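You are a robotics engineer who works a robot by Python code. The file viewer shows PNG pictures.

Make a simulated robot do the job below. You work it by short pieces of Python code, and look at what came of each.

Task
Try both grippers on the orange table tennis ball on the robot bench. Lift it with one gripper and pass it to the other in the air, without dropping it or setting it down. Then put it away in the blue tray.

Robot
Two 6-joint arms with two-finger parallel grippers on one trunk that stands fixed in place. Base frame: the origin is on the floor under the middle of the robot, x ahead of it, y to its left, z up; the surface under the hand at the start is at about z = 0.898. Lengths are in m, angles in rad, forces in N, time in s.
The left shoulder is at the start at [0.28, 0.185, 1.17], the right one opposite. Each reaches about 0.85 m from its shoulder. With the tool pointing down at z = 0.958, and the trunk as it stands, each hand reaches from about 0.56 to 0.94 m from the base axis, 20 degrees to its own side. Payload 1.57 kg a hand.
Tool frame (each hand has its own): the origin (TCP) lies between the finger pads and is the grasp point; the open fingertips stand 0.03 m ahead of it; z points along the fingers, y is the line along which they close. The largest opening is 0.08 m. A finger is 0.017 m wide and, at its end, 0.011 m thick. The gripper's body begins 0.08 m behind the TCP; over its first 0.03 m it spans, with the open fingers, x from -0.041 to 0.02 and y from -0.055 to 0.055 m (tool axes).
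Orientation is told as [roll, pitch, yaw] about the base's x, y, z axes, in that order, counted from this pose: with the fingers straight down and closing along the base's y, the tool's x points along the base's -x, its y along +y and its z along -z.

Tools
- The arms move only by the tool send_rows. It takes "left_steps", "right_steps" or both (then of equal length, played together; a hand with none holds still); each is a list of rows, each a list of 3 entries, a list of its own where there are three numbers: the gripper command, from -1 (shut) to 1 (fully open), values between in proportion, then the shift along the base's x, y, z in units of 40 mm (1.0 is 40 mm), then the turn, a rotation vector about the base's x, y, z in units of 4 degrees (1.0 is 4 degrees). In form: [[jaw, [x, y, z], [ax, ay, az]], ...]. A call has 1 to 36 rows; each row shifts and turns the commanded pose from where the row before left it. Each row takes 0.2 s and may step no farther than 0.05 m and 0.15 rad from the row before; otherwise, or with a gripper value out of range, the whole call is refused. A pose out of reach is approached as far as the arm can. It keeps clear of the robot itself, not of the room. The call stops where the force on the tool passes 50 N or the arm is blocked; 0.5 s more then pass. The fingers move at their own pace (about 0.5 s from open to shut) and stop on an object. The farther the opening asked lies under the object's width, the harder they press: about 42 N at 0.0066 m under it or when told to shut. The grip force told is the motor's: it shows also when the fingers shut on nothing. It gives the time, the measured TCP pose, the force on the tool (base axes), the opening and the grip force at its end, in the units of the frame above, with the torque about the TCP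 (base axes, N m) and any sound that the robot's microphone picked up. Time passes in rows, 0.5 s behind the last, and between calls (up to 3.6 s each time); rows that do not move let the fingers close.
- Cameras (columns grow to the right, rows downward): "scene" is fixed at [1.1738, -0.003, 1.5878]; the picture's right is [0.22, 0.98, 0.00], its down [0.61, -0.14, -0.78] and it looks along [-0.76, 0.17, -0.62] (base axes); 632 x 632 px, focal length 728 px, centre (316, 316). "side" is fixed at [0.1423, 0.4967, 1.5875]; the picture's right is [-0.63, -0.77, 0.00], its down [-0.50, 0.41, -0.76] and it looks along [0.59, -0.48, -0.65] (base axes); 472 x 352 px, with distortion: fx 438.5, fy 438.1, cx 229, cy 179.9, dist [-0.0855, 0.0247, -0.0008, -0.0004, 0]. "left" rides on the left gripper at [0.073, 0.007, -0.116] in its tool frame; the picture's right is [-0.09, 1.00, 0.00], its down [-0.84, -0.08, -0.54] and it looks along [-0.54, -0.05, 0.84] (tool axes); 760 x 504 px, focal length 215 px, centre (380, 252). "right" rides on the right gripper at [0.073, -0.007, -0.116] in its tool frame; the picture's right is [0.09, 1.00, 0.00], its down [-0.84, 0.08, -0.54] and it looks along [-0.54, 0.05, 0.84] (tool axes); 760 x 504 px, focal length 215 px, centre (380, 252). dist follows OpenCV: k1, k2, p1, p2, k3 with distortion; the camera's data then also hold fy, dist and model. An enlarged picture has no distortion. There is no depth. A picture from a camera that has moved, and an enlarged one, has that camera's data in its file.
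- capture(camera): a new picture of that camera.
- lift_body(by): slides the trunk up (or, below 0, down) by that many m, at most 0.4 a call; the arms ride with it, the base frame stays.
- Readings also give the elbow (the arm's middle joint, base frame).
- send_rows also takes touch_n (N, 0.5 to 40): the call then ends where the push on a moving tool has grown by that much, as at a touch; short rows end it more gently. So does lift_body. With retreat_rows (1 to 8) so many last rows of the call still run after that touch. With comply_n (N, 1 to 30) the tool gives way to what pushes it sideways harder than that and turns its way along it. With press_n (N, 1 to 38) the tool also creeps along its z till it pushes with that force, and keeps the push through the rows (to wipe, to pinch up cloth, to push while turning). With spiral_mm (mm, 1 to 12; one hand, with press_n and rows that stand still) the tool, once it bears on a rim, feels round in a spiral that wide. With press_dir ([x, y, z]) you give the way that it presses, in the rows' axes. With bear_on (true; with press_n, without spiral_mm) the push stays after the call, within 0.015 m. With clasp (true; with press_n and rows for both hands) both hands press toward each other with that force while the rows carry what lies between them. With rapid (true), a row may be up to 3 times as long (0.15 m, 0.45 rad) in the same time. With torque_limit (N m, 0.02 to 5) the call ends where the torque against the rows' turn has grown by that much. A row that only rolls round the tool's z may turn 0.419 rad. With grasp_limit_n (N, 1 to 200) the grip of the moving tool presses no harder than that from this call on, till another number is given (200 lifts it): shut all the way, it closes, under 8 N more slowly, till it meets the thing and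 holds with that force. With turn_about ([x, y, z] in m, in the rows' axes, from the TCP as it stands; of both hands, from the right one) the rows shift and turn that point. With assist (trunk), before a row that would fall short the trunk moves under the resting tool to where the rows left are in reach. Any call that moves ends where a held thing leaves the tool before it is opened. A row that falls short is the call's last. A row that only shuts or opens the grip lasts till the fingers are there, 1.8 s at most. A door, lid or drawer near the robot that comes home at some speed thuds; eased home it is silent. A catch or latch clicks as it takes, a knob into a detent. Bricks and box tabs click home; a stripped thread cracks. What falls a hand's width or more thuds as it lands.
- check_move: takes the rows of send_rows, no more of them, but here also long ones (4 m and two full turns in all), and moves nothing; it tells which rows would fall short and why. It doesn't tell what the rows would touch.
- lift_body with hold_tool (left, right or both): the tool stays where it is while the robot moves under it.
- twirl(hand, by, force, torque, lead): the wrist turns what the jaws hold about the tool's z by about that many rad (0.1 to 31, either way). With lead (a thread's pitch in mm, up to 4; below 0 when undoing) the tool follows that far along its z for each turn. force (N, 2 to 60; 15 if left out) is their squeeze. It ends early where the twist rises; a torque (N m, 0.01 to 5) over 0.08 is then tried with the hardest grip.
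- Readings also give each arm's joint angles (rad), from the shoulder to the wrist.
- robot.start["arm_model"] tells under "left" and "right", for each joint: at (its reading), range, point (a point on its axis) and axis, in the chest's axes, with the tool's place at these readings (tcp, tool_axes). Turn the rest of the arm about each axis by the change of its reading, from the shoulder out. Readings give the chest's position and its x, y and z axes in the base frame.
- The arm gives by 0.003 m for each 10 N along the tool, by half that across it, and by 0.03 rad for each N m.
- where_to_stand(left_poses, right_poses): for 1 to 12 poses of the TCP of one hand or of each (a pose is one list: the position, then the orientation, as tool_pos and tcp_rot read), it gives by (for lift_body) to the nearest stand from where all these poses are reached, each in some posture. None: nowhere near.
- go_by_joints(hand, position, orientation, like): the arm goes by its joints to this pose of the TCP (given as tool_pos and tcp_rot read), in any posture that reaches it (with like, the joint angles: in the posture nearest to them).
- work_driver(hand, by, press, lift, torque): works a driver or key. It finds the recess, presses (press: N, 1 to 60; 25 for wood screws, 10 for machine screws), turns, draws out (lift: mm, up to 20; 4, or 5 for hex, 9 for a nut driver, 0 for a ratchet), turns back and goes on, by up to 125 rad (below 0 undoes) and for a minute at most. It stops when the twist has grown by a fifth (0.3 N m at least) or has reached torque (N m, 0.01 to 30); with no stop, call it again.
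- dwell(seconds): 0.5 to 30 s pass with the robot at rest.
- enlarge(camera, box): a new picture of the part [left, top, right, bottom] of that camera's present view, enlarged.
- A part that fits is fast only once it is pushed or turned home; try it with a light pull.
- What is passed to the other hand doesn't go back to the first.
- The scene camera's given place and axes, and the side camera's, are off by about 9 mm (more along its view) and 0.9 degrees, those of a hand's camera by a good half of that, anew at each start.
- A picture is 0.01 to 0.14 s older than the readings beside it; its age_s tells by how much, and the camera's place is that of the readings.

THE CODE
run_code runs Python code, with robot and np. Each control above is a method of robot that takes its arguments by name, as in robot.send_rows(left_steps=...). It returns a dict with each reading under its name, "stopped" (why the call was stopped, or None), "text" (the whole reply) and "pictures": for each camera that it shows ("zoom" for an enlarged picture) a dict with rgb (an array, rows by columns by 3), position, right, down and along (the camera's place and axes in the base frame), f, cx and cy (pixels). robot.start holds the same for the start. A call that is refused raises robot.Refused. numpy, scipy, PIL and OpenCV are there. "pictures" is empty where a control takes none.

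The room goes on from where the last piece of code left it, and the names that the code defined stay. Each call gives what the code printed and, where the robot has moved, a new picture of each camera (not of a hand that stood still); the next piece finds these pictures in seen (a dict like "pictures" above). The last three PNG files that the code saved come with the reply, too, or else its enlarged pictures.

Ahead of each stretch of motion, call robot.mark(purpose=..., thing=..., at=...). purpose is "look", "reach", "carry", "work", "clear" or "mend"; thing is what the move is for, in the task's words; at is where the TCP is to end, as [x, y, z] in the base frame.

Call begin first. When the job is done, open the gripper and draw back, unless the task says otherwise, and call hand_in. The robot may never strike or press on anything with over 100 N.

Request:
begin()

```text
The code runs in /workdir/runs/start0.
time_s: 0.0
left_tool_pos: [0.5024, 0.3448, 1.3344]
left_tcp_rot: [-0.001, -0.001, 0.0]
left_ft_force: [0.5, 0.1, -0.1]
left_ft_torque: [-0.01, 0.0, -0.05]
left_opening: 0.0803
left_grip_force: 0.1
left_joint angles: [0.621, -0.15, 0.0, 1.639, 0.0, 1.653, -0.621]
left_elbow: [0.2664, 0.1779, 1.4995]
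right_tool_pos: [0.6065, -0.0554, 1.1843]
right_tcp_rot: [0.0, 0.0, 0.0]
right_ft_force: [-0.8, -0.2, 0.4]
right_ft_torque: [0.01, 0.0, 0.01]
right_opening: 0.0799
right_grip_force: 0.1
right_joint angles: [-0.379, 0.105, 0.0, 1.874, 0.0, 1.162, 0.379]
right_elbow: [0.3503, -0.157, 1.4948]
trunk travel left (down, up): [-0.765, 0.225]
chest position: [0.2801, -0.0013, 1.17]
chest axes: [[1.0, 0.0, -0.0001], [0.0, 1.0, 0.0], [0.0001, 0.0, 1.0]]
at 0 s; pictures: scene, right, left, side
```

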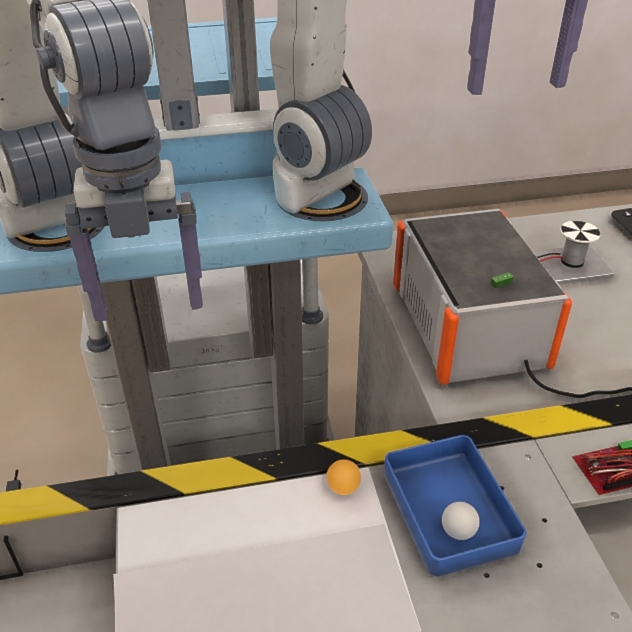

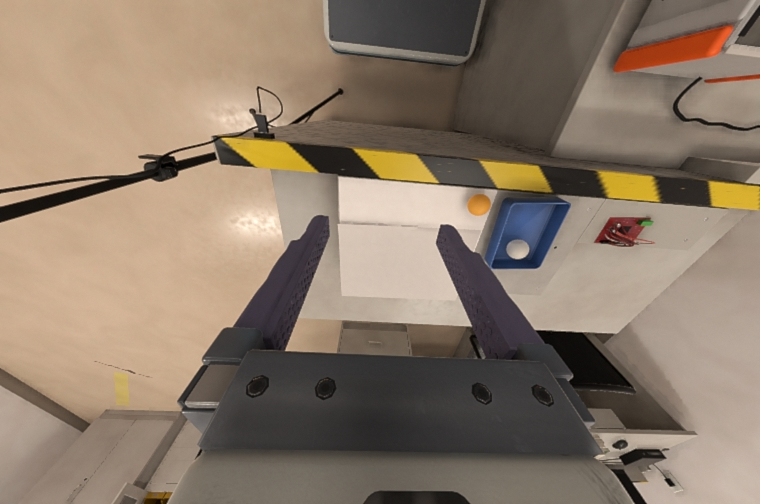

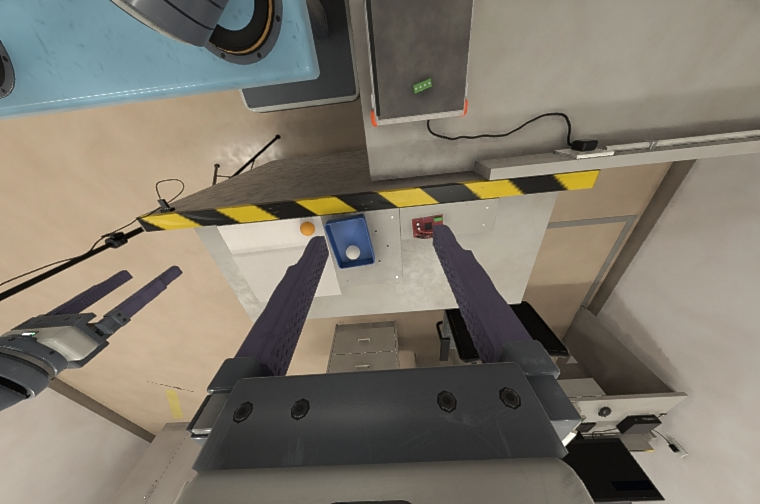

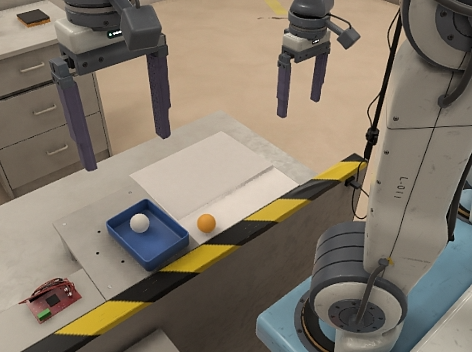

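```python
import json
from PIL import Image
S=robot.start
print(S.keys())
for k,v in S['pictures'].items():
    print(k,{a:(b if a!='rgb' else b.shape) for a,b in v.items()})
print(S['arm_model'])
z1=robot.enlarge(camera='scene',box=[300,400,550,650-18])
z2=robot.enlarge(camera='side',box=[90,160,270,295])
z3=robot.enlarge(camera='right',box=[430,160,610,280])
```

```text
dict_keys(['stopped', 'text', 'time_s', 'left_tool_pos', 'left_tcp_rot', 'left_ft_force', 'left_ft_torque', 'left_opening', 'left_grip_force', 'left_joint angles', 'left_elbow', 'right_tool_pos', 'right_tcp_rot', 'right_ft_force', 'right_ft_torque', 'right_opening', 'right_grip_force', 'right_joint angles', 'right_elbow', 'trunk travel left (down, up)', 'chest position', 'chest axes', 'pictures', 'arm_model'])
scene {'position': array([ 1.1738, -0.003 ,  1.5878]), 'right': array([0.2207, 0.9753, 0.    ]), 'down': array([ 0.6081, -0.1376, -0.7819]), 'along': array([-0.7626,  0.1725, -0.6235]), 'f': 728.1, 'cx': 316.0, 'cy': 316.0, 'age_s': 0.029, 'rgb': (632, 632, 3)}
right {'position': array([ 0.5357, -0.0625,  1.2991]), 'right': array([-9.200e-02,  9.958e-01,  3.000e-04]), 'down': array([0.8366, 0.0771, 0.5424]), 'along': array([ 0.54  ,  0.0502, -0.8402]), 'f': 214.8, 'cx': 380.0, 'cy': 252.0, 'age_s': 0.042, 'rgb': (504, 760, 3)}
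left {'position': array([0.4294, 0.3517, 1.4508]), 'right': array([ 9.330e-02,  9.957e-01, -1.000e-04]), 'down': array([ 0.8371, -0.0784,  0.5413]), 'along': array([ 0.5389, -0.0506, -0.8408]), 'f': 214.8, 'cx': 380.0, 'cy': 252.0, 'age_s': 0.012, 'rgb': (504, 760, 3)}
side {'position': array([0.1423, 0.4967, 1.5875]), 'right': array([-0.6337, -0.7736,  0.    ]), 'down': array([-0.4997,  0.4094, -0.7634]), 'along': array([ 0.5905, -0.4837, -0.646 ]), 'f': 438.5, 'cx': 229.0, 'cy': 179.9, 'fy': 438.1, 'dist': array([-0.0855,  0.0247, -0.0008, -0.0004,  0.    ]), 'model': 'radial', 'age_s': 0.017, 'rgb': (352, 472, 3)}
{'left': {'at': [0.62221, -0.14957, 0.0, 1.63869, -0.00017, 1.65248, -0.62221], 'range': [[-1.95477, 1.95477], [-0.31416, 2.70526], [0.0, 0.0], [0.03491, 2.56563], [-2.86234, 2.86234], [-2.00713, 2.00713], [-3.00197, 3.00197]], 'point': [[-0.0001, 0.185, -0.0999], [-0.0001, 0.185, 0.0001], [-0.012, 0.1764, 0.0976], [-0.0114, 0.1769, 0.3303], [0.0618, 0.2294, 0.3733], [0.2223, 0.3445, 0.3895], [0.2223, 0.3445, 0.3195]], 'axis': [[-0.0001, 0.0, 1.0], [-0.5828, 0.8126, 0.0], [0.0, 0.0, 0.0], [-0.5828, 0.8126, 0.0], [-0.8099, -0.5809, -0.0816], [-0.5828, 0.8126, 0.0001], [0.0001, -0.0001, 1.0]], 'slides': [False, False, False, False, False, False, False], 'tcp': [0.2223, 0.3445, 0.1645], 'tool_axes': [[-1.0, 0.0, 0.0001], [0.0, 1.0, 0.0001], [-0.0001, 0.0001, -1.0]]}, 'right': {'at': [-0.37786, 0.10455, 0.0, 1.87536, 0.0, 1.16169, 0.37786], 'range': [[-1.95477, 1.95477], [-0.31416, 2.70526], [0.0, 0.0], [0.03491, 2.56563], [-2.86234, 2.86234], [-2.00713, 2.00713], [-3.00197, 3.00197]], 'point': [[-0.0001, -0.185, -0.0999], [-0.0001, -0.185, 0.0001], [0.0095, -0.1812, 0.0982], [0.0646, -0.1594, 0.3232], [0.1572, -0.1226, 0.3187], [0.3262, -0.0555, 0.2399], [0.3262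, -0.0555, 0.1699]], 'axis': [[0.0001, 0.0, -1.0], [-0.369, 0.9294, 0.0], [0.0, 0.0, 0.0], [-0.369, 0.9294, 0.0], [0.8528, 0.3385, -0.3976], [-0.369, 0.9294, -0.0001], [0.0001, 0.0, -1.0]], 'slides': [False, False, False, False, False, False, False], 'tcp': [0.3262, -0.0555, 0.0149], 'tool_axes': [[-1.0, 0.0, -0.0001], [0.0, 1.0, 0.0], [0.0001, 0.0, -1.0]]}}
at 0 s; pictures: 002_zoom.png, 003_zoom.png, 004_zoom.png
```

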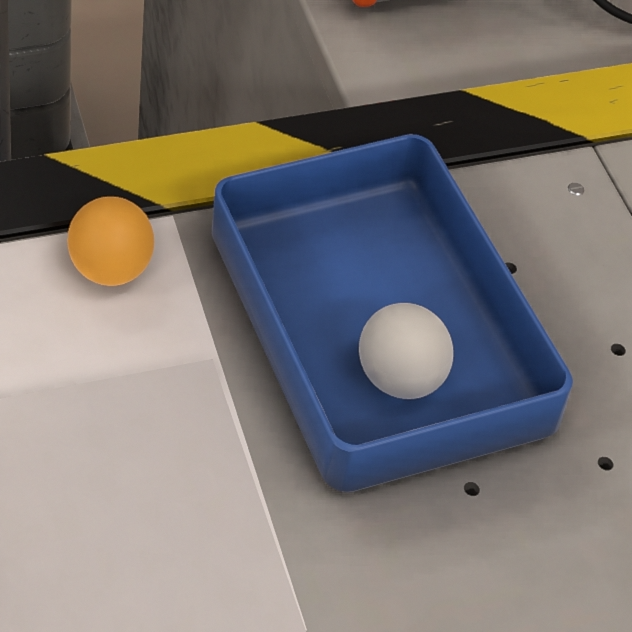

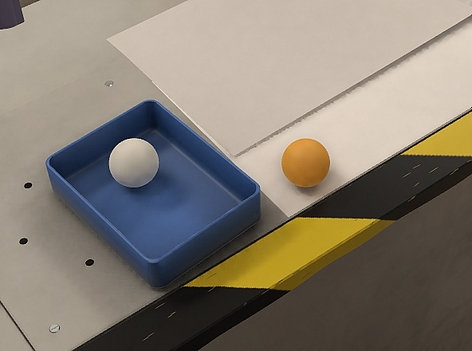

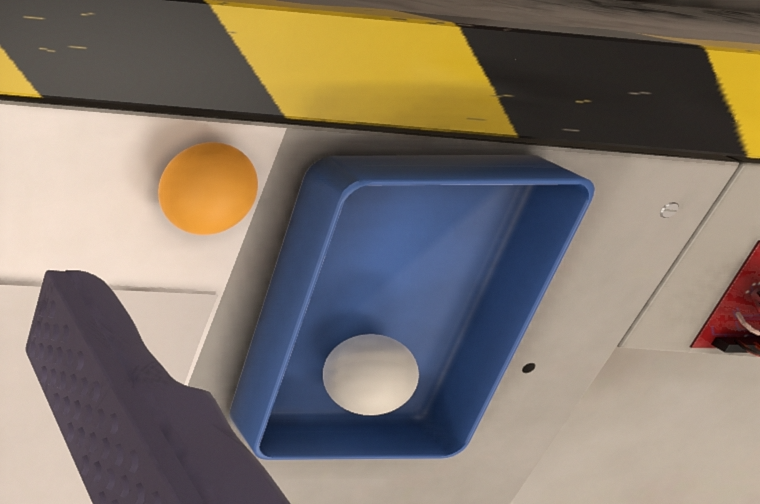

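```python
import cv2
z4=robot.enlarge(camera='left',box=[285,200,395,280])
Z={k:z['pictures']['zoom'] for k,z in zip(['scene','side','right','left'],[z1,z2,z3,z4])}
for k,v in Z.items(): print(k,{a:(b if a!='rgb' else b.shape) for a,b in v.items()})
def ray(p,u,v):
    fy=p.get('fy',p['f'])
    x=(u-p['cx'])/p['f'];y=(v-p['cy'])/fy
    if p.get('dist') is not None and np.any(p['dist']):
        K=np.array([[p['f'],0,p['cx']],[0,fy,p['cy']],[0,0,1.]])
        x,y=cv2.undistortPoints(np.array([[[u,v]]],float),K,np.array(p['dist'],float))[0,0]
    d=np.array(p['along'])+x*np.array(p['right'])+y*np.array(p['down'])
    return np.array(p['position'],float),d/np.linalg.norm(d)
def tri(rs):
    A=np.zeros((3,3));b=np.zeros(3)
    for o,d in rs:
        M=np.eye(3)-np.outer(d,d);A+=M;b+=M@o
    X=np.linalg.solve(A,b)
    return X,[np.round(np.linalg.norm(np.cross(X-o,d)),4) for o,d in rs]
def proj(p,X):
    r=np.array(X)-p['position'];z=r@p['along']
    return np.array([p['cx']+p['f']*(r@p['right'])/z,p['cy']+p.get('fy',p['f'])*(r@p['down'])/z])
def onz(p,u,v,z):
    o,d=ray(p,u,v);return o+d*(z-o[2])/d[2]
def orange_mask(p):
    h=cv2.cvtColor(np.ascontiguousarray(p['rgb']).astype(np.uint8),cv2.COLOR_RGB2HSV)
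    return ((h[...,0]>=8)&(h[...,0]<=20)&(h[...,1]>120)&(h[...,2]>70)).astype(np.uint8)
def ballfit(p,seed,R=0.02,mask=None):
    m=orange_mask(p) if mask is None else mask
    m=cv2.morphologyEx(m,cv2.MORPH_OPEN,np.ones((3,3),np.uint8))
    n,l=cv2.connectedComponents(m)
    mm=(l==l[seed[1],seed[0]]).astype(np.uint8)
    c=max(cv2.findContours(mm,cv2.RETR_EXTERNAL,cv2.CHAIN_APPROX_NONE)[0],key=len)[:,0,:]
    D=np.array([ray(p,u+.5,v+.5)[1] for u,v in c])
    keep=np.ones(len(D),bool)
    for i in range(6):
        w=np.linalg.lstsq(D[keep],np.ones(keep.sum()),rcond=None)[0]
        a=w/np.linalg.norm(w);ang=np.arccos(1/np.linalg.norm(w))
        e=np.arccos(np.clip(D@a,-1,1))-ang
        keep=np.abs(e)<max(2*np.std(e[keep]),0.5/p['f'])
    ang+=0.5/p['f']
    o=np.array(p['position'],float)
    return o,a,ang,o+a*R/np.sin(ang)
seeds={'scene':(111,241),'side':(305,162),'right':(208,188)}
rs=[]
for k,s in seeds.items():
    o,a,ang,X=ballfit(Z[k],s);rs.append((o,a));print(k,ang,X)
print(tri(rs))
```

```text
scene {'position': array([ 1.1738, -0.003 ,  1.5878]), 'right': array([0.2207, 0.9753, 0.    ]), 'down': array([ 0.6081, -0.1376, -0.7819]), 'along': array([-0.7626,  0.1725, -0.6235]), 'f': 1840.6, 'cx': 40.4, 'cy': -166.8, 'age_s': 0.029, 'rgb': (632, 632, 3)}
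side {'position': array([0.1423, 0.4967, 1.5875]), 'right': array([-0.6337, -0.7736,  0.    ]), 'down': array([-0.4997,  0.4094, -0.7634]), 'along': array([ 0.5905, -0.4837, -0.646 ]), 'f': 1123.2, 'cx': 363.6, 'cy': 51.2, 'age_s': 0.017, 'rgb': (351, 472, 3)}
right {'position': array([ 0.5357, -0.0625,  1.2991]), 'right': array([-9.200e-02,  9.958e-01,  3.000e-04]), 'down': array([0.8366, 0.0771, 0.5424]), 'along': array([ 0.54  ,  0.0502, -0.8402]), 'f': 902.3, 'cx': -208.0, 'cy': 386.4, 'age_s': 0.042, 'rgb': (504, 760, 3)}
left {'position': array([0.4294, 0.3517, 1.4508]), 'right': array([ 9.330e-02,  9.957e-01, -1.000e-04]), 'down': array([ 0.8371, -0.0784,  0.5413]), 'along': array([ 0.5389, -0.0506, -0.8408]), 'f': 1353.5, 'cx': 632.0, 'cy': 327.6, 'age_s': 0.012, 'rgb': (504, 760, 3)}
scene 0.023146979327842557 [0.65135162 0.14817552 0.91631032]
side 0.021343178760118747 [0.67630921 0.12117216 0.91515937]
right 0.044639939449521604 [0.66132876 0.13370976 0.91623871]
(array([0.6610105 , 0.13494184, 0.92984517]), [np.float64(0.0101), np.float64(0.0051), np.float64(0.0079)])
at 0 s; pictures: 005_zoom.png
```

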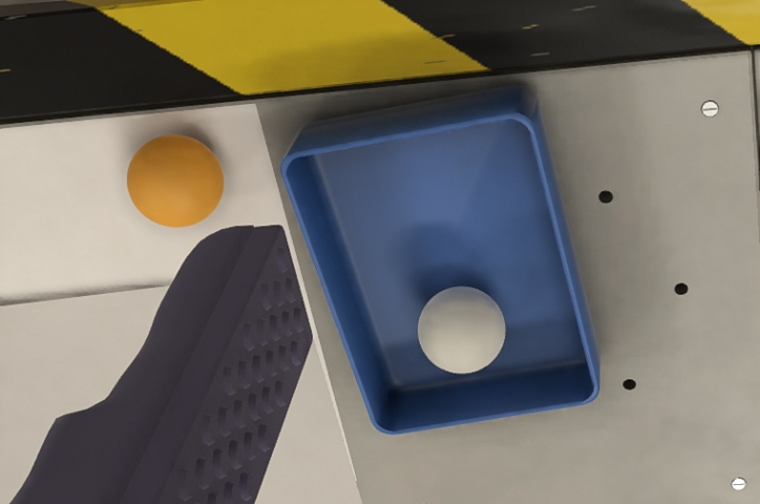

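```python
o,a,ang,X=ballfit(Z['left'],(175,180));print('left',X)
rs.append((o,a));print(tri(rs),tri(rs[2:]))
for r in rs: print(r[0]+r[1]*(0.918-r[0][2])/r[1][2])
pts={'white':{'scene':(406,351),'side':(134,162),'right':(371,375),'left':(461,329)},
'c_nearR':{'scene':(217,181),'side':(262,188),'right':(345,180),'left':(281,158)},
'c_nearL':{'scene':(424,132),'side':(152,266),'right':(599,180),'left':(533,112)},
'c_farL':{'scene':(575,388),'side':(43,160),'right':(462,459),'left':(601,401)},
'c_farR':{'scene':(342,454),'side':(150,97),'right':(252,460),'left':(380,436)}}
for n,d in pts.items():
    print(n,tri([ray(Z[k],*uv) for k,uv in d.items()]),'\n   hands',tri([ray(Z[k],*d[k]) for k in ('left','right')]))
    print('    ',[np.round(onz(Z[k],*uv,0.92 if n=='white' else 0.933),3) for k,uv in d.items()])
```

```text
left [0.67516873 0.12911032 0.92060424]
(array([0.66336017, 0.13465487, 0.93169776]), [np.float64(0.0099), np.float64(0.0039), np.float64(0.0097), np.float64(0.0061)]) (array([0.66547956, 0.13125522, 0.92535615]), [np.float64(0.0069), np.float64(0.0069)])
[0.65266627 0.14779512 0.918     ]
[0.67405303 0.12275876 0.918     ]
[0.66075082 0.13280713 0.918     ]
[0.67637591 0.12801699 0.918     ]
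white (array([0.74844704, 0.24313809, 0.93352895]), [np.float64(0.0076), np.float64(0.0047), np.float64(0.0095), np.float64(0.0051)]) 
   hands (array([0.74961882, 0.24227618, 0.92820564]), [np.float64(0.0069), np.float64(0.0069)])
     [array([0.74 , 0.256, 0.92 ]), array([0.763, 0.233, 0.92 ]), array([0.746, 0.246, 0.92 ]), array([0.763, 0.24 , 0.92 ])]
c_nearR (array([0.65163832, 0.18546062, 0.94437591]), [np.float64(0.0114), np.float64(0.0049), np.float64(0.0116), np.float64(0.0056)]) 
   hands (array([0.65336672, 0.18228203, 0.93628994]), [np.float64(0.0075), np.float64(0.0075)])
     [array([0.642, 0.201, 0.933]), array([0.662, 0.174, 0.933]), array([0.647, 0.182, 0.933]), array([0.663, 0.181, 0.933])]
c_nearL (array([0.64250427, 0.29051789, 0.94180224]), [np.float64(0.01), np.float64(0.0053), np.float64(0.0102), np.float64(0.0054)]) 
   hands (array([0.64346535, 0.2893999 , 0.93530001]), [np.float64(0.0071), np.float64(0.0071)])
     [array([0.635, 0.305, 0.933]), array([0.65 , 0.282, 0.933]), array([0.637, 0.288, 0.933]), array([0.652, 0.29 , 0.933])]
c_farL (array([0.78701211, 0.30185973, 0.94327542]), [np.float64(0.0055), np.float64(0.0047), np.float64(0.0092), np.float64(0.0055)]) 
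   hands (array([0.78870133, 0.30279268, 0.93788732]), [np.float64(0.0071), np.float64(0.0071)])
     [array([0.781, 0.313, 0.933]), array([0.8  , 0.294, 0.933]), array([0.783, 0.303, 0.933]), array([0.801, 0.302, 0.933])]
c_farR (array([0.79608982, 0.1975098 , 0.94445014]), [np.float64(0.0065), np.float64(0.0042), np.float64(0.0095), np.float64(0.0058)]) 
   hands (array([0.79933778, 0.19688477, 0.93764558]), [np.float64(0.0071), np.float64(0.0071)])
     [array([0.789, 0.208, 0.933]), array([0.81 , 0.188, 0.933]), array([0.794, 0.197, 0.933]), array([0.812, 0.194, 0.933])]
at 0 s; pictures: none, as the robot has not moved
```

```python
from scipy.spatial.transform import Rotation as Rot
R0=np.diag([-1.,1,-1])
def Rof(rpy): return Rot.from_euler('xyz',rpy).as_matrix()@R0
def rpyof(R): return Rot.from_matrix(R@R0.T).as_euler('xyz')
FZ={}
for h in ('right','left'):
    p=robot.enlarge(camera=h,box=[285,180,475,306])['pictures']['zoom'];FZ[h]=p
    im=np.ascontiguousarray(p['rgb']).copy()
    im=(255*(im/255.)**0.6).astype(np.uint8)
    T=np.array(S[h+'_tool_pos']);R=Rof(S[h+'_tcp_rot'])
    for sx in (-1,1):
        for y in (-0.051,-0.04,0.04,0.051):
            uv=proj(p,T+R@np.array([sx*0.0085,y,0.03]))
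            cv2.circle(im,tuple(int(round(a)) for a in uv),2,(0,255,0),-1);print(h,sx,y,uv.round(1))
    Image.fromarray(im).save(f'f_{h}.png')
```

```text
right -1 -0.051 [109.6 205.5]
right -1 -0.04 [168.4 210.2]
right -1 0.04 [583.8 243.9]
right -1 0.051 [639.3 248.4]
right 1 -0.051 [102.2 120.7]
right 1 -0.04 [164.5 126. ]
right 1 0.04 [604.2 163.8]
right 1 0.051 [662.9 168.8]
left -1 -0.051 [126.8 255.5]
left -1 -0.04 [181.6 251. ]
left -1 0.04 [590.7 217.3]
left -1 0.051 [648.5 212.5]
left 1 -0.051 [103.9 177.5]
left 1 -0.04 [161.7 172.5]
left 1 0.04 [594.3 134.8]
left 1 0.051 [655.5 129.5]
at 0 s; pictures: f_right.png, f_left.png
```

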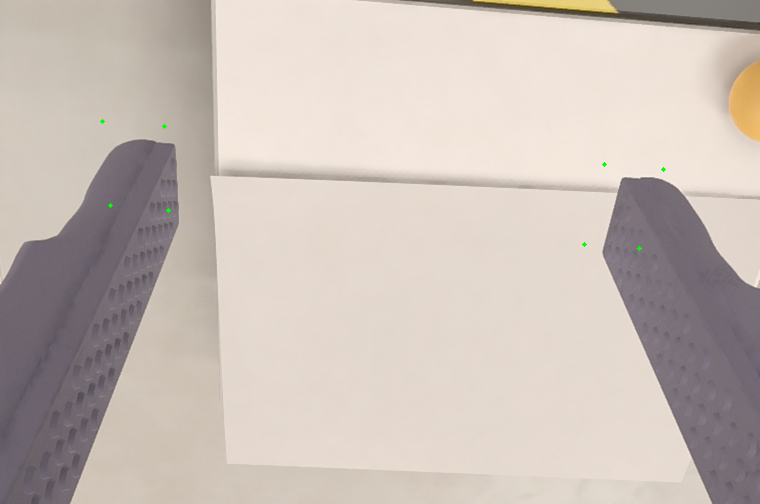

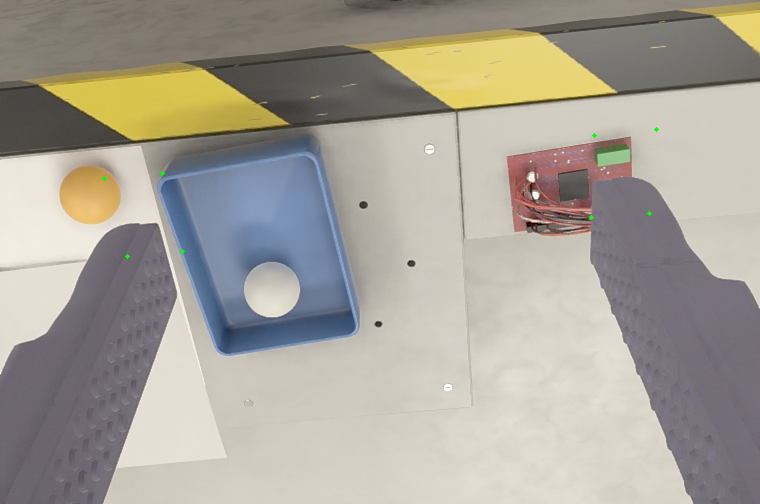

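```python
GZ={}
ims=[]
for n,c,h,b in [('sr','scene','right',[70,200,220,350]),('sl','scene','left',[450,0,600,150]),('dr','side','right',[250,55,350,130]),('dl','side','left',[60,85,190,182])]:
    p=robot.enlarge(camera=c,box=b)['pictures']['zoom'];GZ[n]=p
    im=(255*(np.ascontiguousarray(p['rgb'])/255.)**0.7).astype(np.uint8)
    T=np.array(S[h+'_tool_pos']);R=Rof(S[h+'_tcp_rot'])
    for sx in (-1,1):
        for y in (-0.04,0.04):
            uv=proj(p,T+R@np.array([sx*0.0085,y,0.03]))
            cv2.circle(im,tuple(int(round(a)) for a in uv),2,(0,255,0),-1);print(n,sx,y,uv.round(1))
    ims.append(im);print(im.shape)
Image.fromarray(ims[0]).save('a.png');Image.fromarray(ims[1]).save('b.png')
w=min(ims[2].shape[1],ims[3].shape[1])
Image.fromarray(np.vstack([ims[2][:,:w],ims[3][:,:w]])).save('c.png')
```

```text
sr -1 -0.04 [ 74.3 542.2]
sr -1 0.04 [438.1 492.5]
sr 1 -0.04 [ 75.7 495.4]
sr 1 0.04 [432.8 447.6]
(632, 632, 3)
sl -1 -0.04 [ 77.4 397.3]
sl -1 0.04 [385.  369.7]
sl 1 -0.04 [ 50.9 371.2]
sl 1 0.04 [353.8 344.5]
(632, 632, 3)
dr -1 -0.04 [283.4 228.3]
dr -1 0.04 [147.5 293. ]
dr 1 -0.04 [313.9 244.5]
dr 1 0.04 [177.6 310.8]
(351, 472, 3)
dl -1 -0.04 [341.6 195.4]
dl -1 0.04 [106.3 295.4]
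dl 1 -0.04 [370.8 219.8]
dl 1 0.04 [132.7 324.2]
(351, 472, 3)
at 0 s; pictures: a.png, b.png, c.png
```

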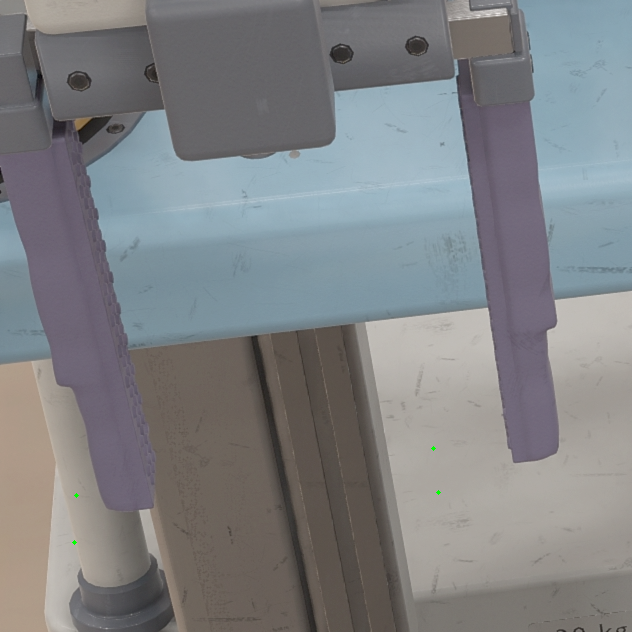

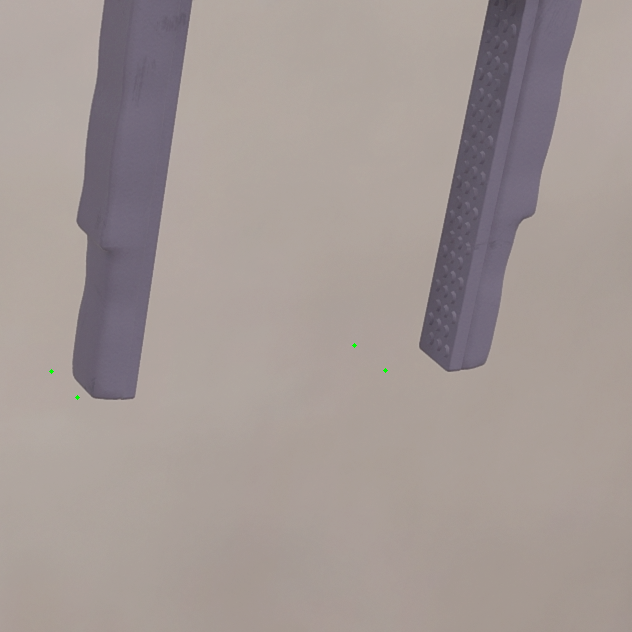

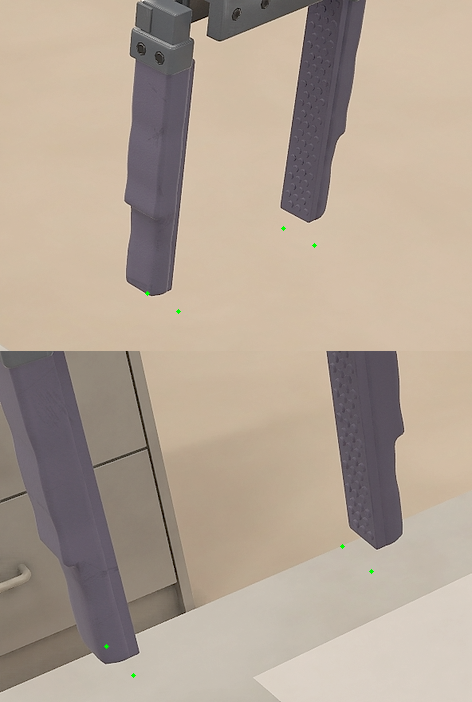

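```python
from scipy.optimize import least_squares
cams=['scene','side','right','left']
def corr(p,c):
    # c: 3 shift + 3 rotvec in the camera's own axes
    B=np.array([p['right'],p['down'],p['along']],float).T
    U,_,Vt=np.linalg.svd(B);B=U@Vt
    B2=B@Rot.from_rotvec(c[3:]).as_matrix()
    q=dict(p);q['position']=np.array(p['position'])+B@c[:3];q['right'],q['down'],q['along']=B2.T
    return q
pose0={h:(np.array(S[h+'_tool_pos']),Rof(S[h+'_tcp_rot'])) for h in('left','right')}
tips=[]
def addtips(c,p,pose,L,op=0.08):
    for sx,sy,u,v in L: tips.append((c,p,pose,sx,sy*op/2,np.array([u+.5,v+.5])))
addtips('scene',GZ['sr'],pose0['right'],[(-1,-1,152,508),(-1,1,513,462)])
addtips('scene',GZ['sl'],pose0['left'],[(-1,-1,135,397),(-1,1,449,371),(1,1,419,347)])
addtips('side',GZ['dr'],pose0['right'],[(-1,-1,281,208),(1,-1,308,222),(1,1,171,290)])
addtips('side',GZ['dl'],pose0['left'],[(-1,-1,349,176),(1,-1,377,198),(1,1,139,302)])
addtips('right',FZ['right'],pose0['right'],[(1,-1,175,145),(-1,-1,178,222),(1,1,622,179),(-1,1,603,253)])
addtips('left',FZ['left'],pose0['left'],[(1,-1,158,224),(-1,-1,177,295),(1,1,593,182),(-1,1,591,259)])
obs={n:[(k,Z[k],np.array(uv)+.5,(1.5 if n=='white' else 4)) for k,uv in d.items()] for n,d in pts.items()}
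more={'screw':{'scene':(576,189),'side':(55,328),'right':(669,209),'left':(710,108)},
'h1':{'scene':(510,268),'side':(89,262),'left':(605,197)},
'h2':{'scene':(618,349),'side':(23,241),'left':(681,289),'right':(528,368)},
'h3':{'scene':(605,463),'side':(28,185),'left':(629,384)},
'pap1':{'scene':(174,216),'side':(286,217),'right':(286,128),'left':(256,104)},
'pap2':{'scene':(213,360),'side':(233,155),'right':(216,293)},
'y1':{'scene':(48,155),'right':(208,3),'side':(378,219)},
'y2':{'scene':(259,122),'right':(461,25),'left':(351,2),'side':(262,289)},
'y3':{'scene':(165,208),'right':(285,117),'left':(243,94),'side':(298,217)}}
for n,d in more.items(): obs[n]=[(k,Z[k],np.array(uv)+.5,1.5 if n[0] in 'sh' else 4) for k,uv in d.items()]
balls=[]  # (name,cam,picture,axis in nominal frame,angle)
seeds['left']=(175,180)
for k,s in seeds.items():
    o,a,ang,X=ballfit(Z[k],s);balls.append(('orange',k,Z[k],proj(Z[k],o+a),ang))
def solve():
    names=list(obs)+sorted({b[0] for b in balls})
    X0=[tri([ray(p,*uv) for k,p,uv,s in obs[n]])[0] if n in obs else np.mean([ray(b[2],*b[3])[0]+ray(b[2],*b[3])[1]*0.02/np.sin(b[4]) for b in balls if b[0]==n],0) for n in names]
    def res(x):
        C=dict(zip(cams,x[:24].reshape(4,6)));hw,tz,Rb=x[24:27];P=dict(zip(names,x[27:].reshape(-1,3)));r=[]
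        for k in cams:
            s=1 if k in('scene','side') else .6
            r+=list(C[k][:3]/(np.array([.006,.006,.009])*s))+list(C[k][3:]/(0.010*s))
        r+=[(hw-.008)/.001,(tz-.03)/.0007,(Rb-.02)/.0003]
        for c,p,(T,R),sx,y,uv in tips:
            r+=list((proj(corr(p,C[c]),T+R@np.array([sx*hw,y,tz]))-uv)/(1.5 if c in('left','right') else 3))
        for n in obs:
            for k,p,uv,s in obs[n]: r+=list((proj(corr(p,C[k]),P[n])-uv)/s)
        for n,k,p,uv,ang in balls:
            q=corr(p,C[k]);d=np.linalg.norm(P[n]-q['position'])
            r+=list((proj(q,P[n])-uv)/max(1.,0.0005*p['f']/d));r.append((np.arcsin(Rb/d)-ang)*p['f']/0.6)
        return np.array(r)
    s=least_squares(res,np.r_[np.zeros(24),.008,.03,.02,np.ravel(X0)],loss='soft_l1',x_scale=0.01)
    x=s.x;print('cost',s.cost,len(s.fun),'max',np.abs(s.fun).max(),x[24:27])
    return dict(zip(cams,x[:24].reshape(4,6))),dict(zip(names,x[27:].reshape(-1,3)))
C,P=solve()
for k in C:print(k,C[k].round(4))
for k in P:print(k,P[k].round(4))
```

```text
cost 25.311897112730747 181 max 3.0354720523447867 [0.00784007 0.02983586 0.01987862]
scene [ 0.0024  0.0023 -0.0131 -0.003  -0.0228 -0.0122]
side [-0.0033  0.0016 -0.006  -0.0095  0.005  -0.0019]
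right [-0.0043 -0.003   0.0029 -0.0005  0.0082  0.0119]
left [ 0.001  -0.0073  0.0014  0.0091 -0.0042  0.0081]
white [0.7458 0.2423 0.9228]
c_nearR [0.648  0.1836 0.9327]
c_nearL [0.6385 0.2899 0.9326]
c_farL [0.7844 0.3017 0.9338]
c_farR [0.7944 0.196  0.9328]
screw [0.6589 0.3636 0.8993]
h1 [0.6971 0.3138 0.8993]
h2 [0.7486 0.3437 0.8991]
h3 [0.8003 0.3137 0.8987]
pap1 [0.6368 0.1684 0.8993]
pap2 [0.719  0.1646 0.9003]
y1 [0.5886 0.1154 0.9012]
y2 [0.5903 0.2228 0.904 ]
y3 [0.6314 0.1646 0.9008]
orange [0.6601 0.1316 0.9192]
at 0 s; pictures: none, as the robot has not moved
```

```python
def pose(r,h): return np.array(r[h+'_tool_pos'],float),Rof(r[h+'_tcp_rot'])
def ease(t): return t*t*(3-2*t)
def bez(ctrl,s):
    c=[np.array(a,float) for a in ctrl]
    while len(c)>1: c=[(1-s)*a+s*b for a,b in zip(c,c[1:])]
    return c[0]
def path(ctrl,Ra,Rb,n,j0,j1=None,rs=(0,1)):
    j1=j0 if j1 is None else j1
    rv=Rot.from_matrix(Rb@Ra.T).as_rotvec();rows=[];pp=np.array(ctrl[0],float);pa=0
    for i in range(1,n+1):
        t=i/n;p=bez(ctrl,ease(t));a=ease(np.clip((t-rs[0])/(rs[1]-rs[0]),0,1))
        rows.append([float(j1 if t>0.3 else j0),((p-pp)/0.04).tolist(),(rv*(a-pa)/np.radians(4)).tolist()]);pp=p;pa=a
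    print('max step',max(np.linalg.norm(r[1]) for r in rows)*.04,max(np.linalg.norm(r[2]) for r in rows)*np.radians(4))
    return rows
jaw=lambda o:o/0.04-1
ball=P['orange'].copy()
Rpick=Rof([0,0,np.pi/2])
RhR=Rot.from_euler('x',np.pi/4).as_matrix()@Rpick
RhL=Rof([-np.pi/4,0,0])
H=np.array([0.675,0.11,1.06])
pl=lambda p,R:list(map(float,p))+list(map(float,rpyof(R)))
print(robot.where_to_stand(right_poses=[pl(ball+[0,0,.018],Rpick),pl(H-RhR[:,2]*.018,RhR),pl(H-RhR[:,2]*.12,RhR)],
  left_poses=[pl(H-RhL[:,2]*.09,RhL),pl(H-RhL[:,2]*.018,RhL),pl([.685,.24,.94],R0)])['text'])
AM=S['arm_model'];chest=np.array(S['chest position'])
def fk(h,q):
    m=AM[h];R=np.eye(3);t=np.zeros(3)
    for a,p,ax,qq in zip(m['at'],m['point'],m['axis'],q):
        Ri=Rot.from_rotvec(np.array(ax)*(qq-a)).as_matrix();p=np.array(p)
        t=t+R@(p-Ri@p);R=R@Ri
    return chest+R@np.array(m['tcp'])+t,R@np.array(m['tool_axes']).T
def ik(h,p,R,q0):
    f=lambda q:np.r_[fk(h,q)[0]-p,.3*Rot.from_matrix(fk(h,q)[1]@R.T).as_rotvec(),q[2]]
    s=least_squares(f,q0);return s.x.round(2),round(s.cost,8)
print(ik('right',ball+[0,0,.018],Rpick,AM['right']['at']))
print(ik('right',H-RhR[:,2]*.018,RhR,ik('right',ball+[0,0,.018],Rpick,AM['right']['at'])[0]))
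print(ik('left',H-RhL[:,2]*.018,RhL,AM['left']['at']))
print(ik('left',np.array([.685,.24,.94]),R0,AM['left']['at']))
p,R=pose(S,'right');pre=ball+[0,0,0.07]
rows1=path([p,p+[0.02,0.09,-0.02],pre+[0,0,0.09],pre],R,Rpick,19,1,jaw(0.066),rs=(0,0.92))
print(robot.check_move(right_steps=rows1)['text'])
```

```text
by: 0.0
(array([-0.7 ,  0.87, -0.  ,  1.54,  0.  ,  0.73, -0.87]), np.float64(0.0))
(array([-0.31,  0.54,  0.  ,  1.9 ,  1.17,  0.82, -2.16]), np.float64(0.0))
(array([ 0.24,  0.53, -0.  ,  1.93,  0.87,  1.11, -0.82]), np.float64(0.0))
(array([ 0.14,  0.69,  0.  ,  1.95,  0.  ,  0.51, -0.14]), np.float64(0.0))
max step 0.024136291771291948 0.13454504385181942
every row is in reach
at 0 s; pictures: scene, side
```

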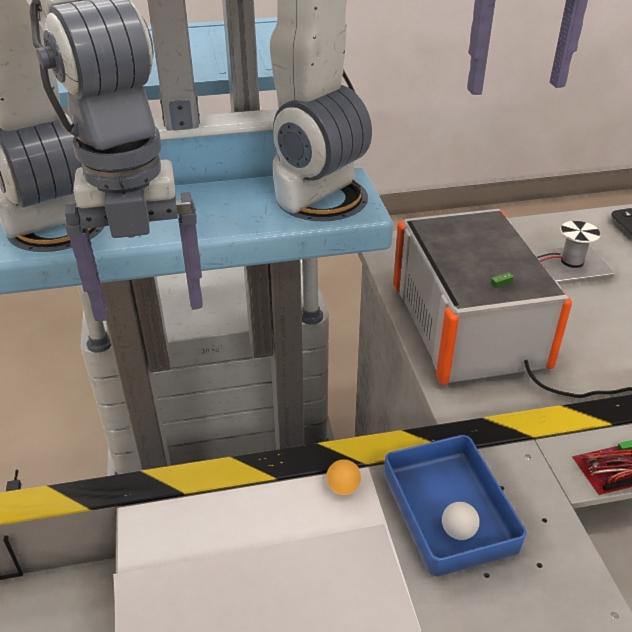

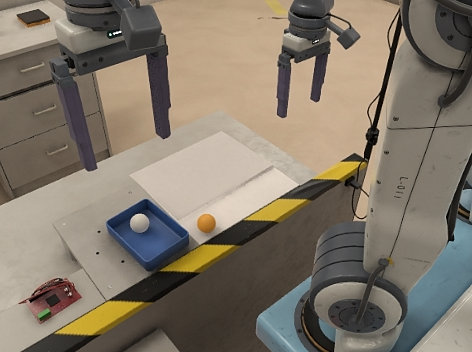

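```python
robot.mark(purpose='reach',thing='orange table tennis ball',at=(ball+[0,0,.018]).tolist())
r=robot.send_rows(right_steps=rows1)
print(r['text'])
def zoomat(c,X,half=40,asp=None):
    p=robot.capture(camera=c)['pictures'][c];h,w=p['rgb'].shape[:2]
    u,v=proj(corr(p,C[c]),X);hv=half*h/w
    u=np.clip(u,half,w-half);v=np.clip(v,hv,h-hv)
    return robot.enlarge(camera=c,box=[int(u-half),int(v-hv),int(u+half),int(v+hv)])['pictures']['zoom']
z=zoomat('right',ball,95)
q=corr(z,C['right']);o,a,ang,X=ballfit(q,proj(q,ball).astype(int))
T,R=pose(r,'right')
print(X,o+a*(0.9192-o[2])/a[2],R.T@(X-T))
```

```text
time_s: 4.4
left_tool_pos: [0.5025, 0.3449, 1.3343]
left_tcp_rot: [-0.001, -0.001, 0.0]
left_ft_force: [0.6, 1.2, 0.2]
left_ft_torque: [0.0, 0.0, -0.02]
left_opening: 0.0803
left_grip_force: 0.0
left_joint angles: [0.621, -0.15, 0.0, 1.639, 0.0, 1.653, -0.621]
left_elbow: [0.2664, 0.1779, 1.4995]
right_tool_pos: [0.6598, 0.1301, 0.9875]
right_tcp_rot: [0.001, 0.004, 1.572]
right_ft_force: [0.5, -0.1, -0.9]
right_ft_torque: [-0.01, 0.0, 0.01]
right_opening: 0.0658
right_grip_force: 0.1
right_joint angles: [-0.693, 0.768, 0.0, 1.531, 0.0, 0.846, -0.878]
right_elbow: [0.4732, -0.0213, 1.38]
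right joints allow a turn about the tool's z of: [3.84, -2.094]
trunk travel left (down, up): [-0.765, 0.225]
chest position: [0.2801, -0.0012, 1.17]
chest axes: [[1.0, 0.0, -0.0001], [0.0, 1.0, -0.0001], [0.0001, 0.0001, 1.0]]
[0.66212924 0.13276217 0.91529443] [0.66236685 0.13121104 0.9192    ] [-0.00294817 -0.00240464  0.07219198]
at 4 s; pictures: scene, right, side, 017_zoom.png
```

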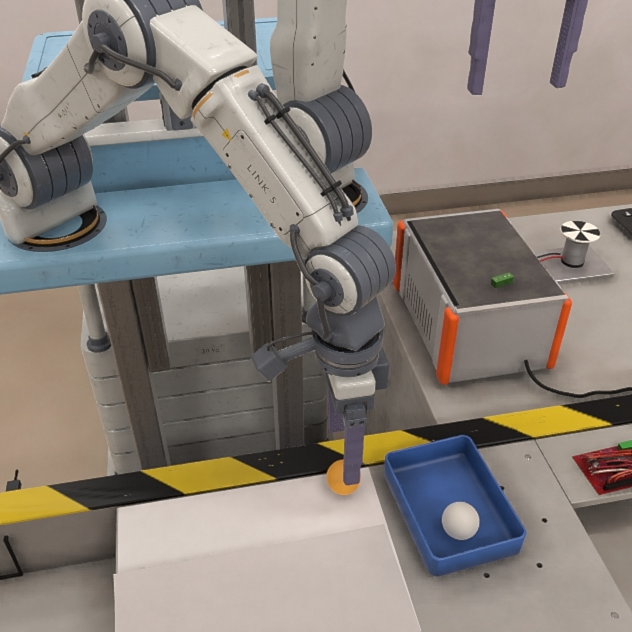

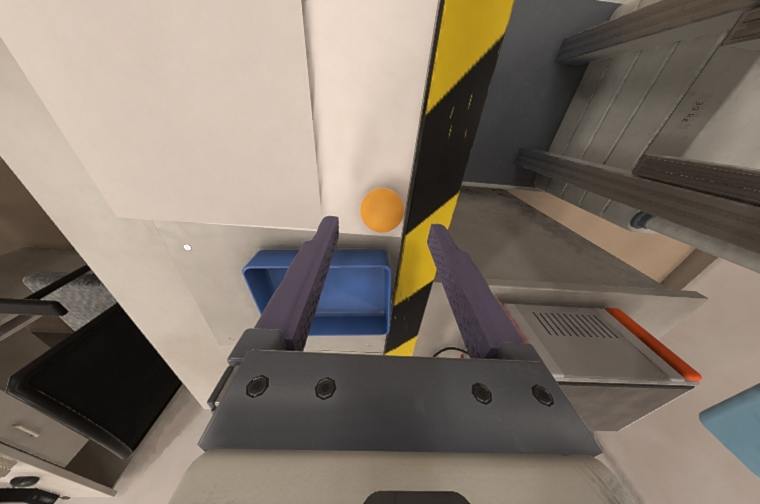

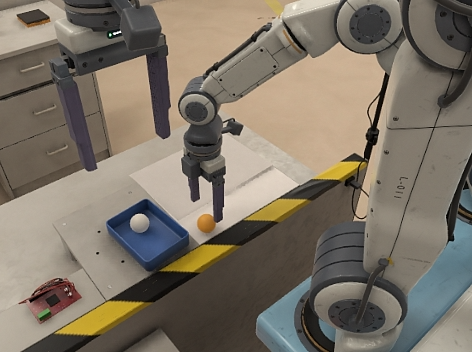

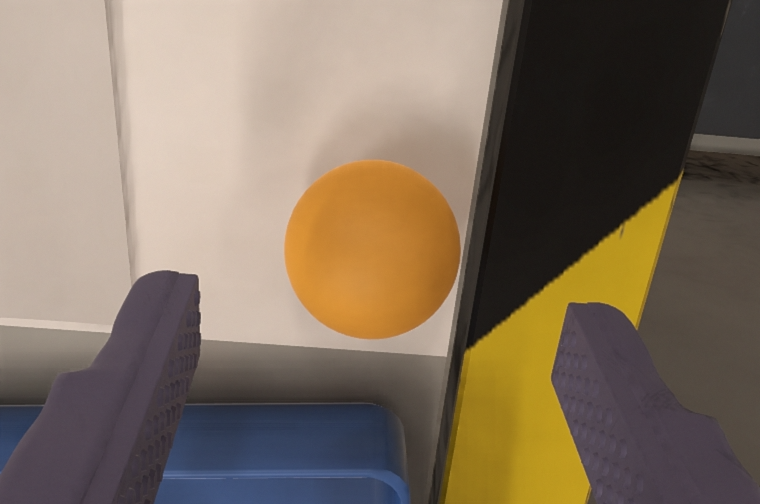

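```python
o,a,ang,X=ballfit(z,(372,249));balls.append(('orange','right',z,proj(z,o+a),ang))
obs['y3'].append(('right',z,np.array([467.,352]),5));obs['pap1'].append(('right',z,np.array([447.,356]),3))
addtips('right',z,pose(r,'right'),[(1,-1,198,275),(-1,-1,200,348),(1,1,569,304),(-1,1,551,376)],op=r['right_opening'])
C,P=solve()
for k in C:print(k,C[k].round(4))
for k in P:print(k,P[k].round(4))
zz=zoomat('side',ball+[-.02,-.03,0],45);zz2=zoomat('scene',ball+[-.02,-.03,0],55)
```

```text
cost 51.51224929573366 196 max 7.701525886505105 [0.00782266 0.02987909 0.01984015]
scene [ 0.0026 -0.0015 -0.0149 -0.0085 -0.023  -0.0125]
side [-0.0023  0.0021 -0.007  -0.0089  0.0032 -0.0008]
right [-0.0029 -0.0039  0.0019 -0.0064  0.0042  0.0093]
left [ 0.0008 -0.0076  0.0014  0.0075 -0.0028  0.0079]
white [0.7471 0.2427 0.9222]
c_nearR [0.6491 0.1837 0.9319]
c_nearL [0.6395 0.2902 0.9316]
c_farL [0.7857 0.3023 0.9333]
c_farR [0.7958 0.1964 0.9325]
screw [0.6603 0.3641 0.898 ]
h1 [0.6984 0.3143 0.8984]
h2 [0.7501 0.3443 0.8982]
h3 [0.8018 0.3143 0.8981]
pap1 [0.6379 0.1682 0.898 ]
pap2 [0.7204 0.1647 0.8997]
y1 [0.5897 0.1154 0.9   ]
y2 [0.5914 0.223  0.9027]
y3 [0.6328 0.1649 0.8999]
orange [0.6615 0.1317 0.9183]
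at 4 s; pictures: 020_zoom.png, 022_zoom.png
```

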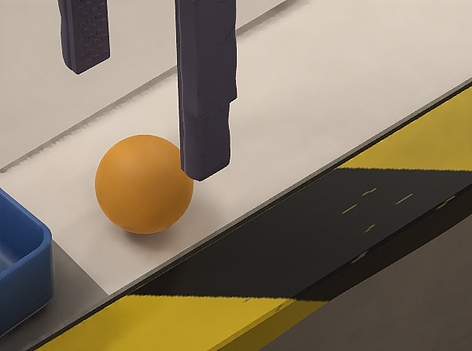

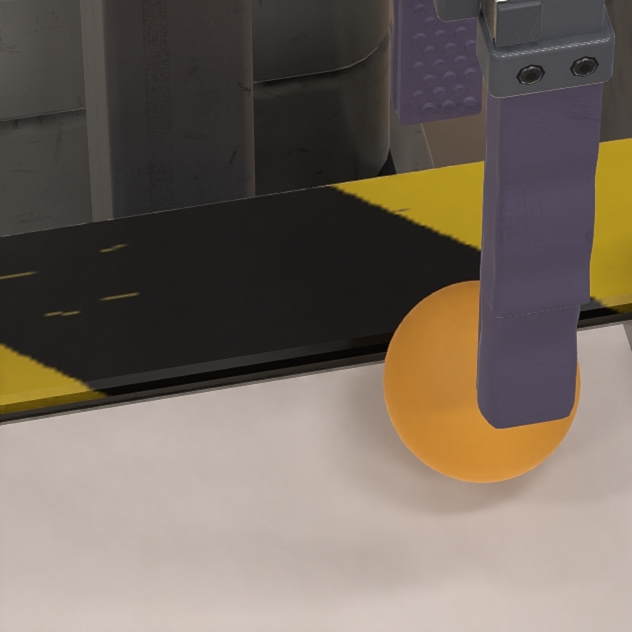

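```python
ball=np.array([0.662,0.1317,0.9185])
T,R=pose(r,'right');g=ball+[0,0,0.0185]
robot.mark(purpose='reach',thing='orange table tennis ball',at=g.tolist())
rows=path([T,g],R,Rpick,6,jaw(0.066))+[[-1,[0,0,0],[0,0,0]]]
r=robot.send_rows(right_steps=rows,grasp_limit_n=6)
print(r['text'])
z=zoomat('right',ball,95)
```

```text
max step 0.012175033061193549 0.0010338970115505107
time_s: 8.1
left_tool_pos: [0.5025, 0.3449, 1.3343]
left_tcp_rot: [-0.001, -0.001, 0.0]
left_ft_force: [0.3, -0.7, 1.2]
left_ft_torque: [-0.03, 0.01, 0.02]
left_opening: 0.0803
left_grip_force: 0.0
left_joint angles: [0.621, -0.15, 0.0, 1.639, 0.0, 1.653, -0.621]
left_elbow: [0.2664, 0.1779, 1.4995]
right_tool_pos: [0.6632, 0.1337, 0.9387]
right_tcp_rot: [0.002, -0.004, 1.572]
right_ft_force: [0.1, 0.7, 0.1]
right_ft_torque: [0.04, -0.03, 0.0]
right_opening: 0.039
right_grip_force: 4.4
right_joint angles: [-0.691, 0.874, 0.0, 1.524, 0.007, 0.742, -0.887]
right_elbow: [0.4914, -0.0111, 1.3511]
right joints allow a turn about the tool's z of: [3.84, -2.094]
trunk travel left (down, up): [-0.765, 0.225]
chest position: [0.2801, -0.0012, 1.17]
chest axes: [[1.0, 0.0, -0.0001], [0.0, 1.0, -0.0001], [0.0001, 0.0001, 1.0]]
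at 8 s; pictures: scene, right, side, 025_zoom.png
```

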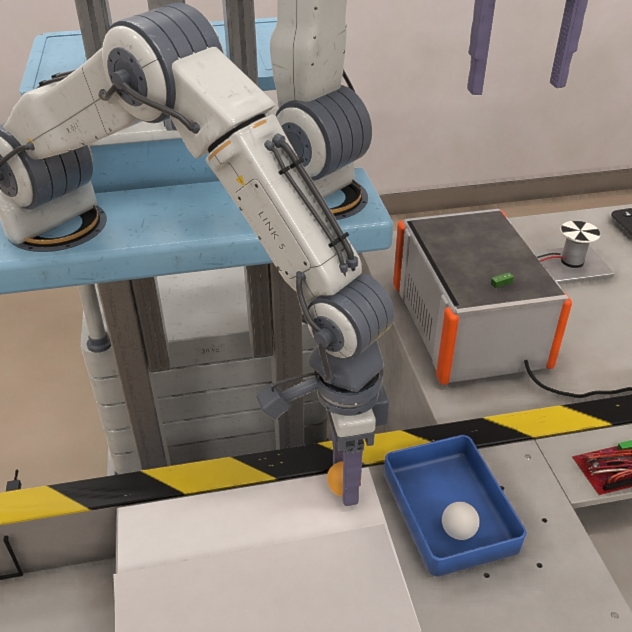

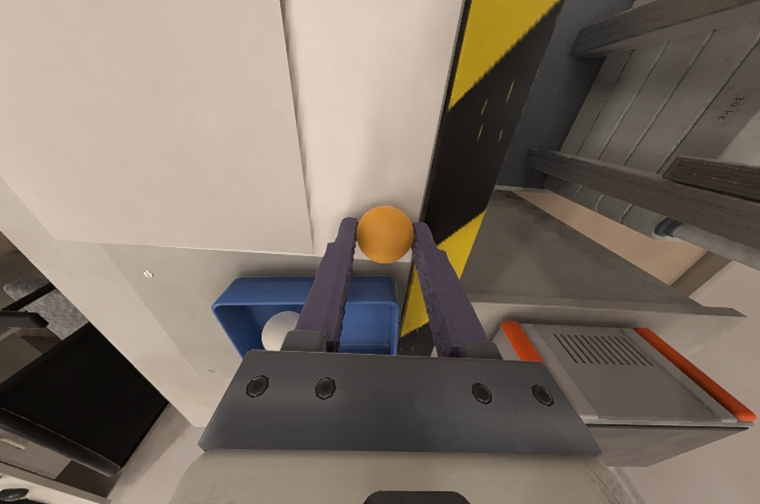

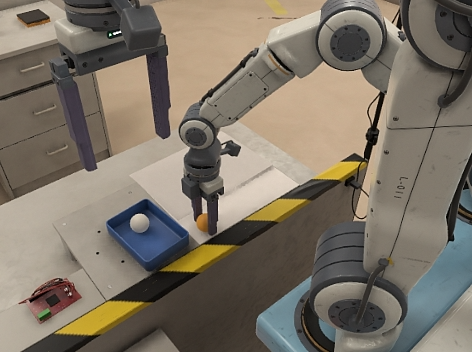

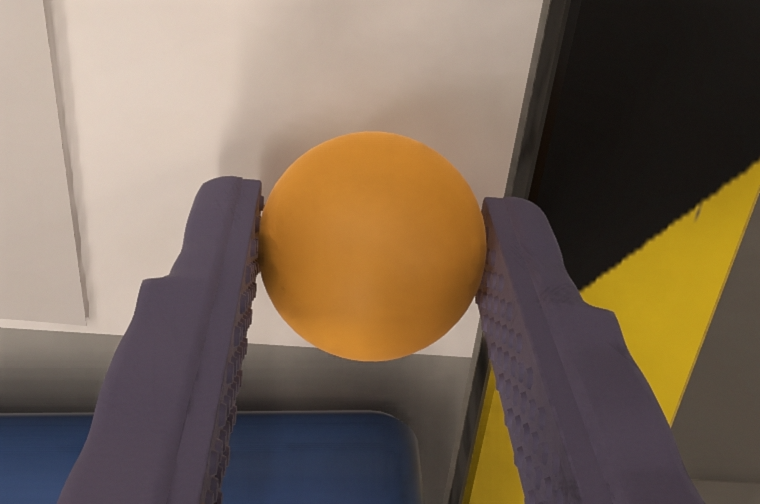

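```python
T,R=pose(r,'right');q=corr(z,C['right']);o,a,ang,X=ballfit(q,(372,245));print('ball in right tool',R.T@(X-T),R.T@(ball-T))
bR=np.array([0.002,0,0.0202])
TL,RL=pose(r,'left')
gR=H-RhR@bR;preL=H-RhL[:,2]*0.085
n=18
cR=[T,T+[0,0,0.08],gR+[0,0.01,-0.02],gR];cL=[TL,TL+[0.09,0,-0.02],preL-RhL[:,2]*0.12,preL]
rowsR=path(cR,R,RhR,14,-1,rs=(0.15,1))+[[-1,[0,0,0],[0,0,0]]]*4
rowsL=path(cL,RL,RhL,n,1,jaw(0.066),rs=(0,.85))
def sim(p,R,rows):
    out=[]
    for j,d,a in rows:
        p=p+np.array(d)*.04;R=Rot.from_rotvec(np.array(a)*np.radians(4)).as_matrix()@R;out.append((p,R))
    return out
sph=[([0,0,.0],.05),([0,0,-.05],.05),([0,0,-.11],.065),([0,0,-.16],.06),([0,0,-.225],.065),([.08,0,-.125],.035)]
print([round(min(np.linalg.norm(a[0]+a[1]@s[0]-b[0]-b[1]@t[0])-s[1]-t[1] for s in sph for t in sph),3) for a,b in zip(sim(T,R,rowsR),sim(TL,RL,rowsL))])
fin=path([preL,H-RhL[:,2]*.018],RhL,RhL,7,jaw(.066))
print(robot.check_move(right_steps=rowsR+[[-1,[0,0,0],[0,0,0]]]*7,left_steps=rowsL+fin)['text'])
```

```text
ball in right tool [ 0.00231448 -0.0003903   0.02249874] [0.00207934 0.00116202 0.02019421]
max step 0.01722854306526386 0.09770089704251354
max step 0.03084736182124776 0.07676276905835605
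[np.float64(0.198), np.float64(0.189), np.float64(0.177), np.float64(0.168), np.float64(0.162), np.float64(0.161), np.float64(0.164), np.float64(0.158), np.float64(0.143), np.float64(0.128), np.float64(0.11), np.float64(0.08), np.float64(0.054), np.float64(0.031), np.float64(0.012), np.float64(-0.002), np.float64(-0.011), np.float64(-0.015)]
max step 0.01425947521865878 0.0
every row is in reach
at 8 s; pictures: scene, side
```

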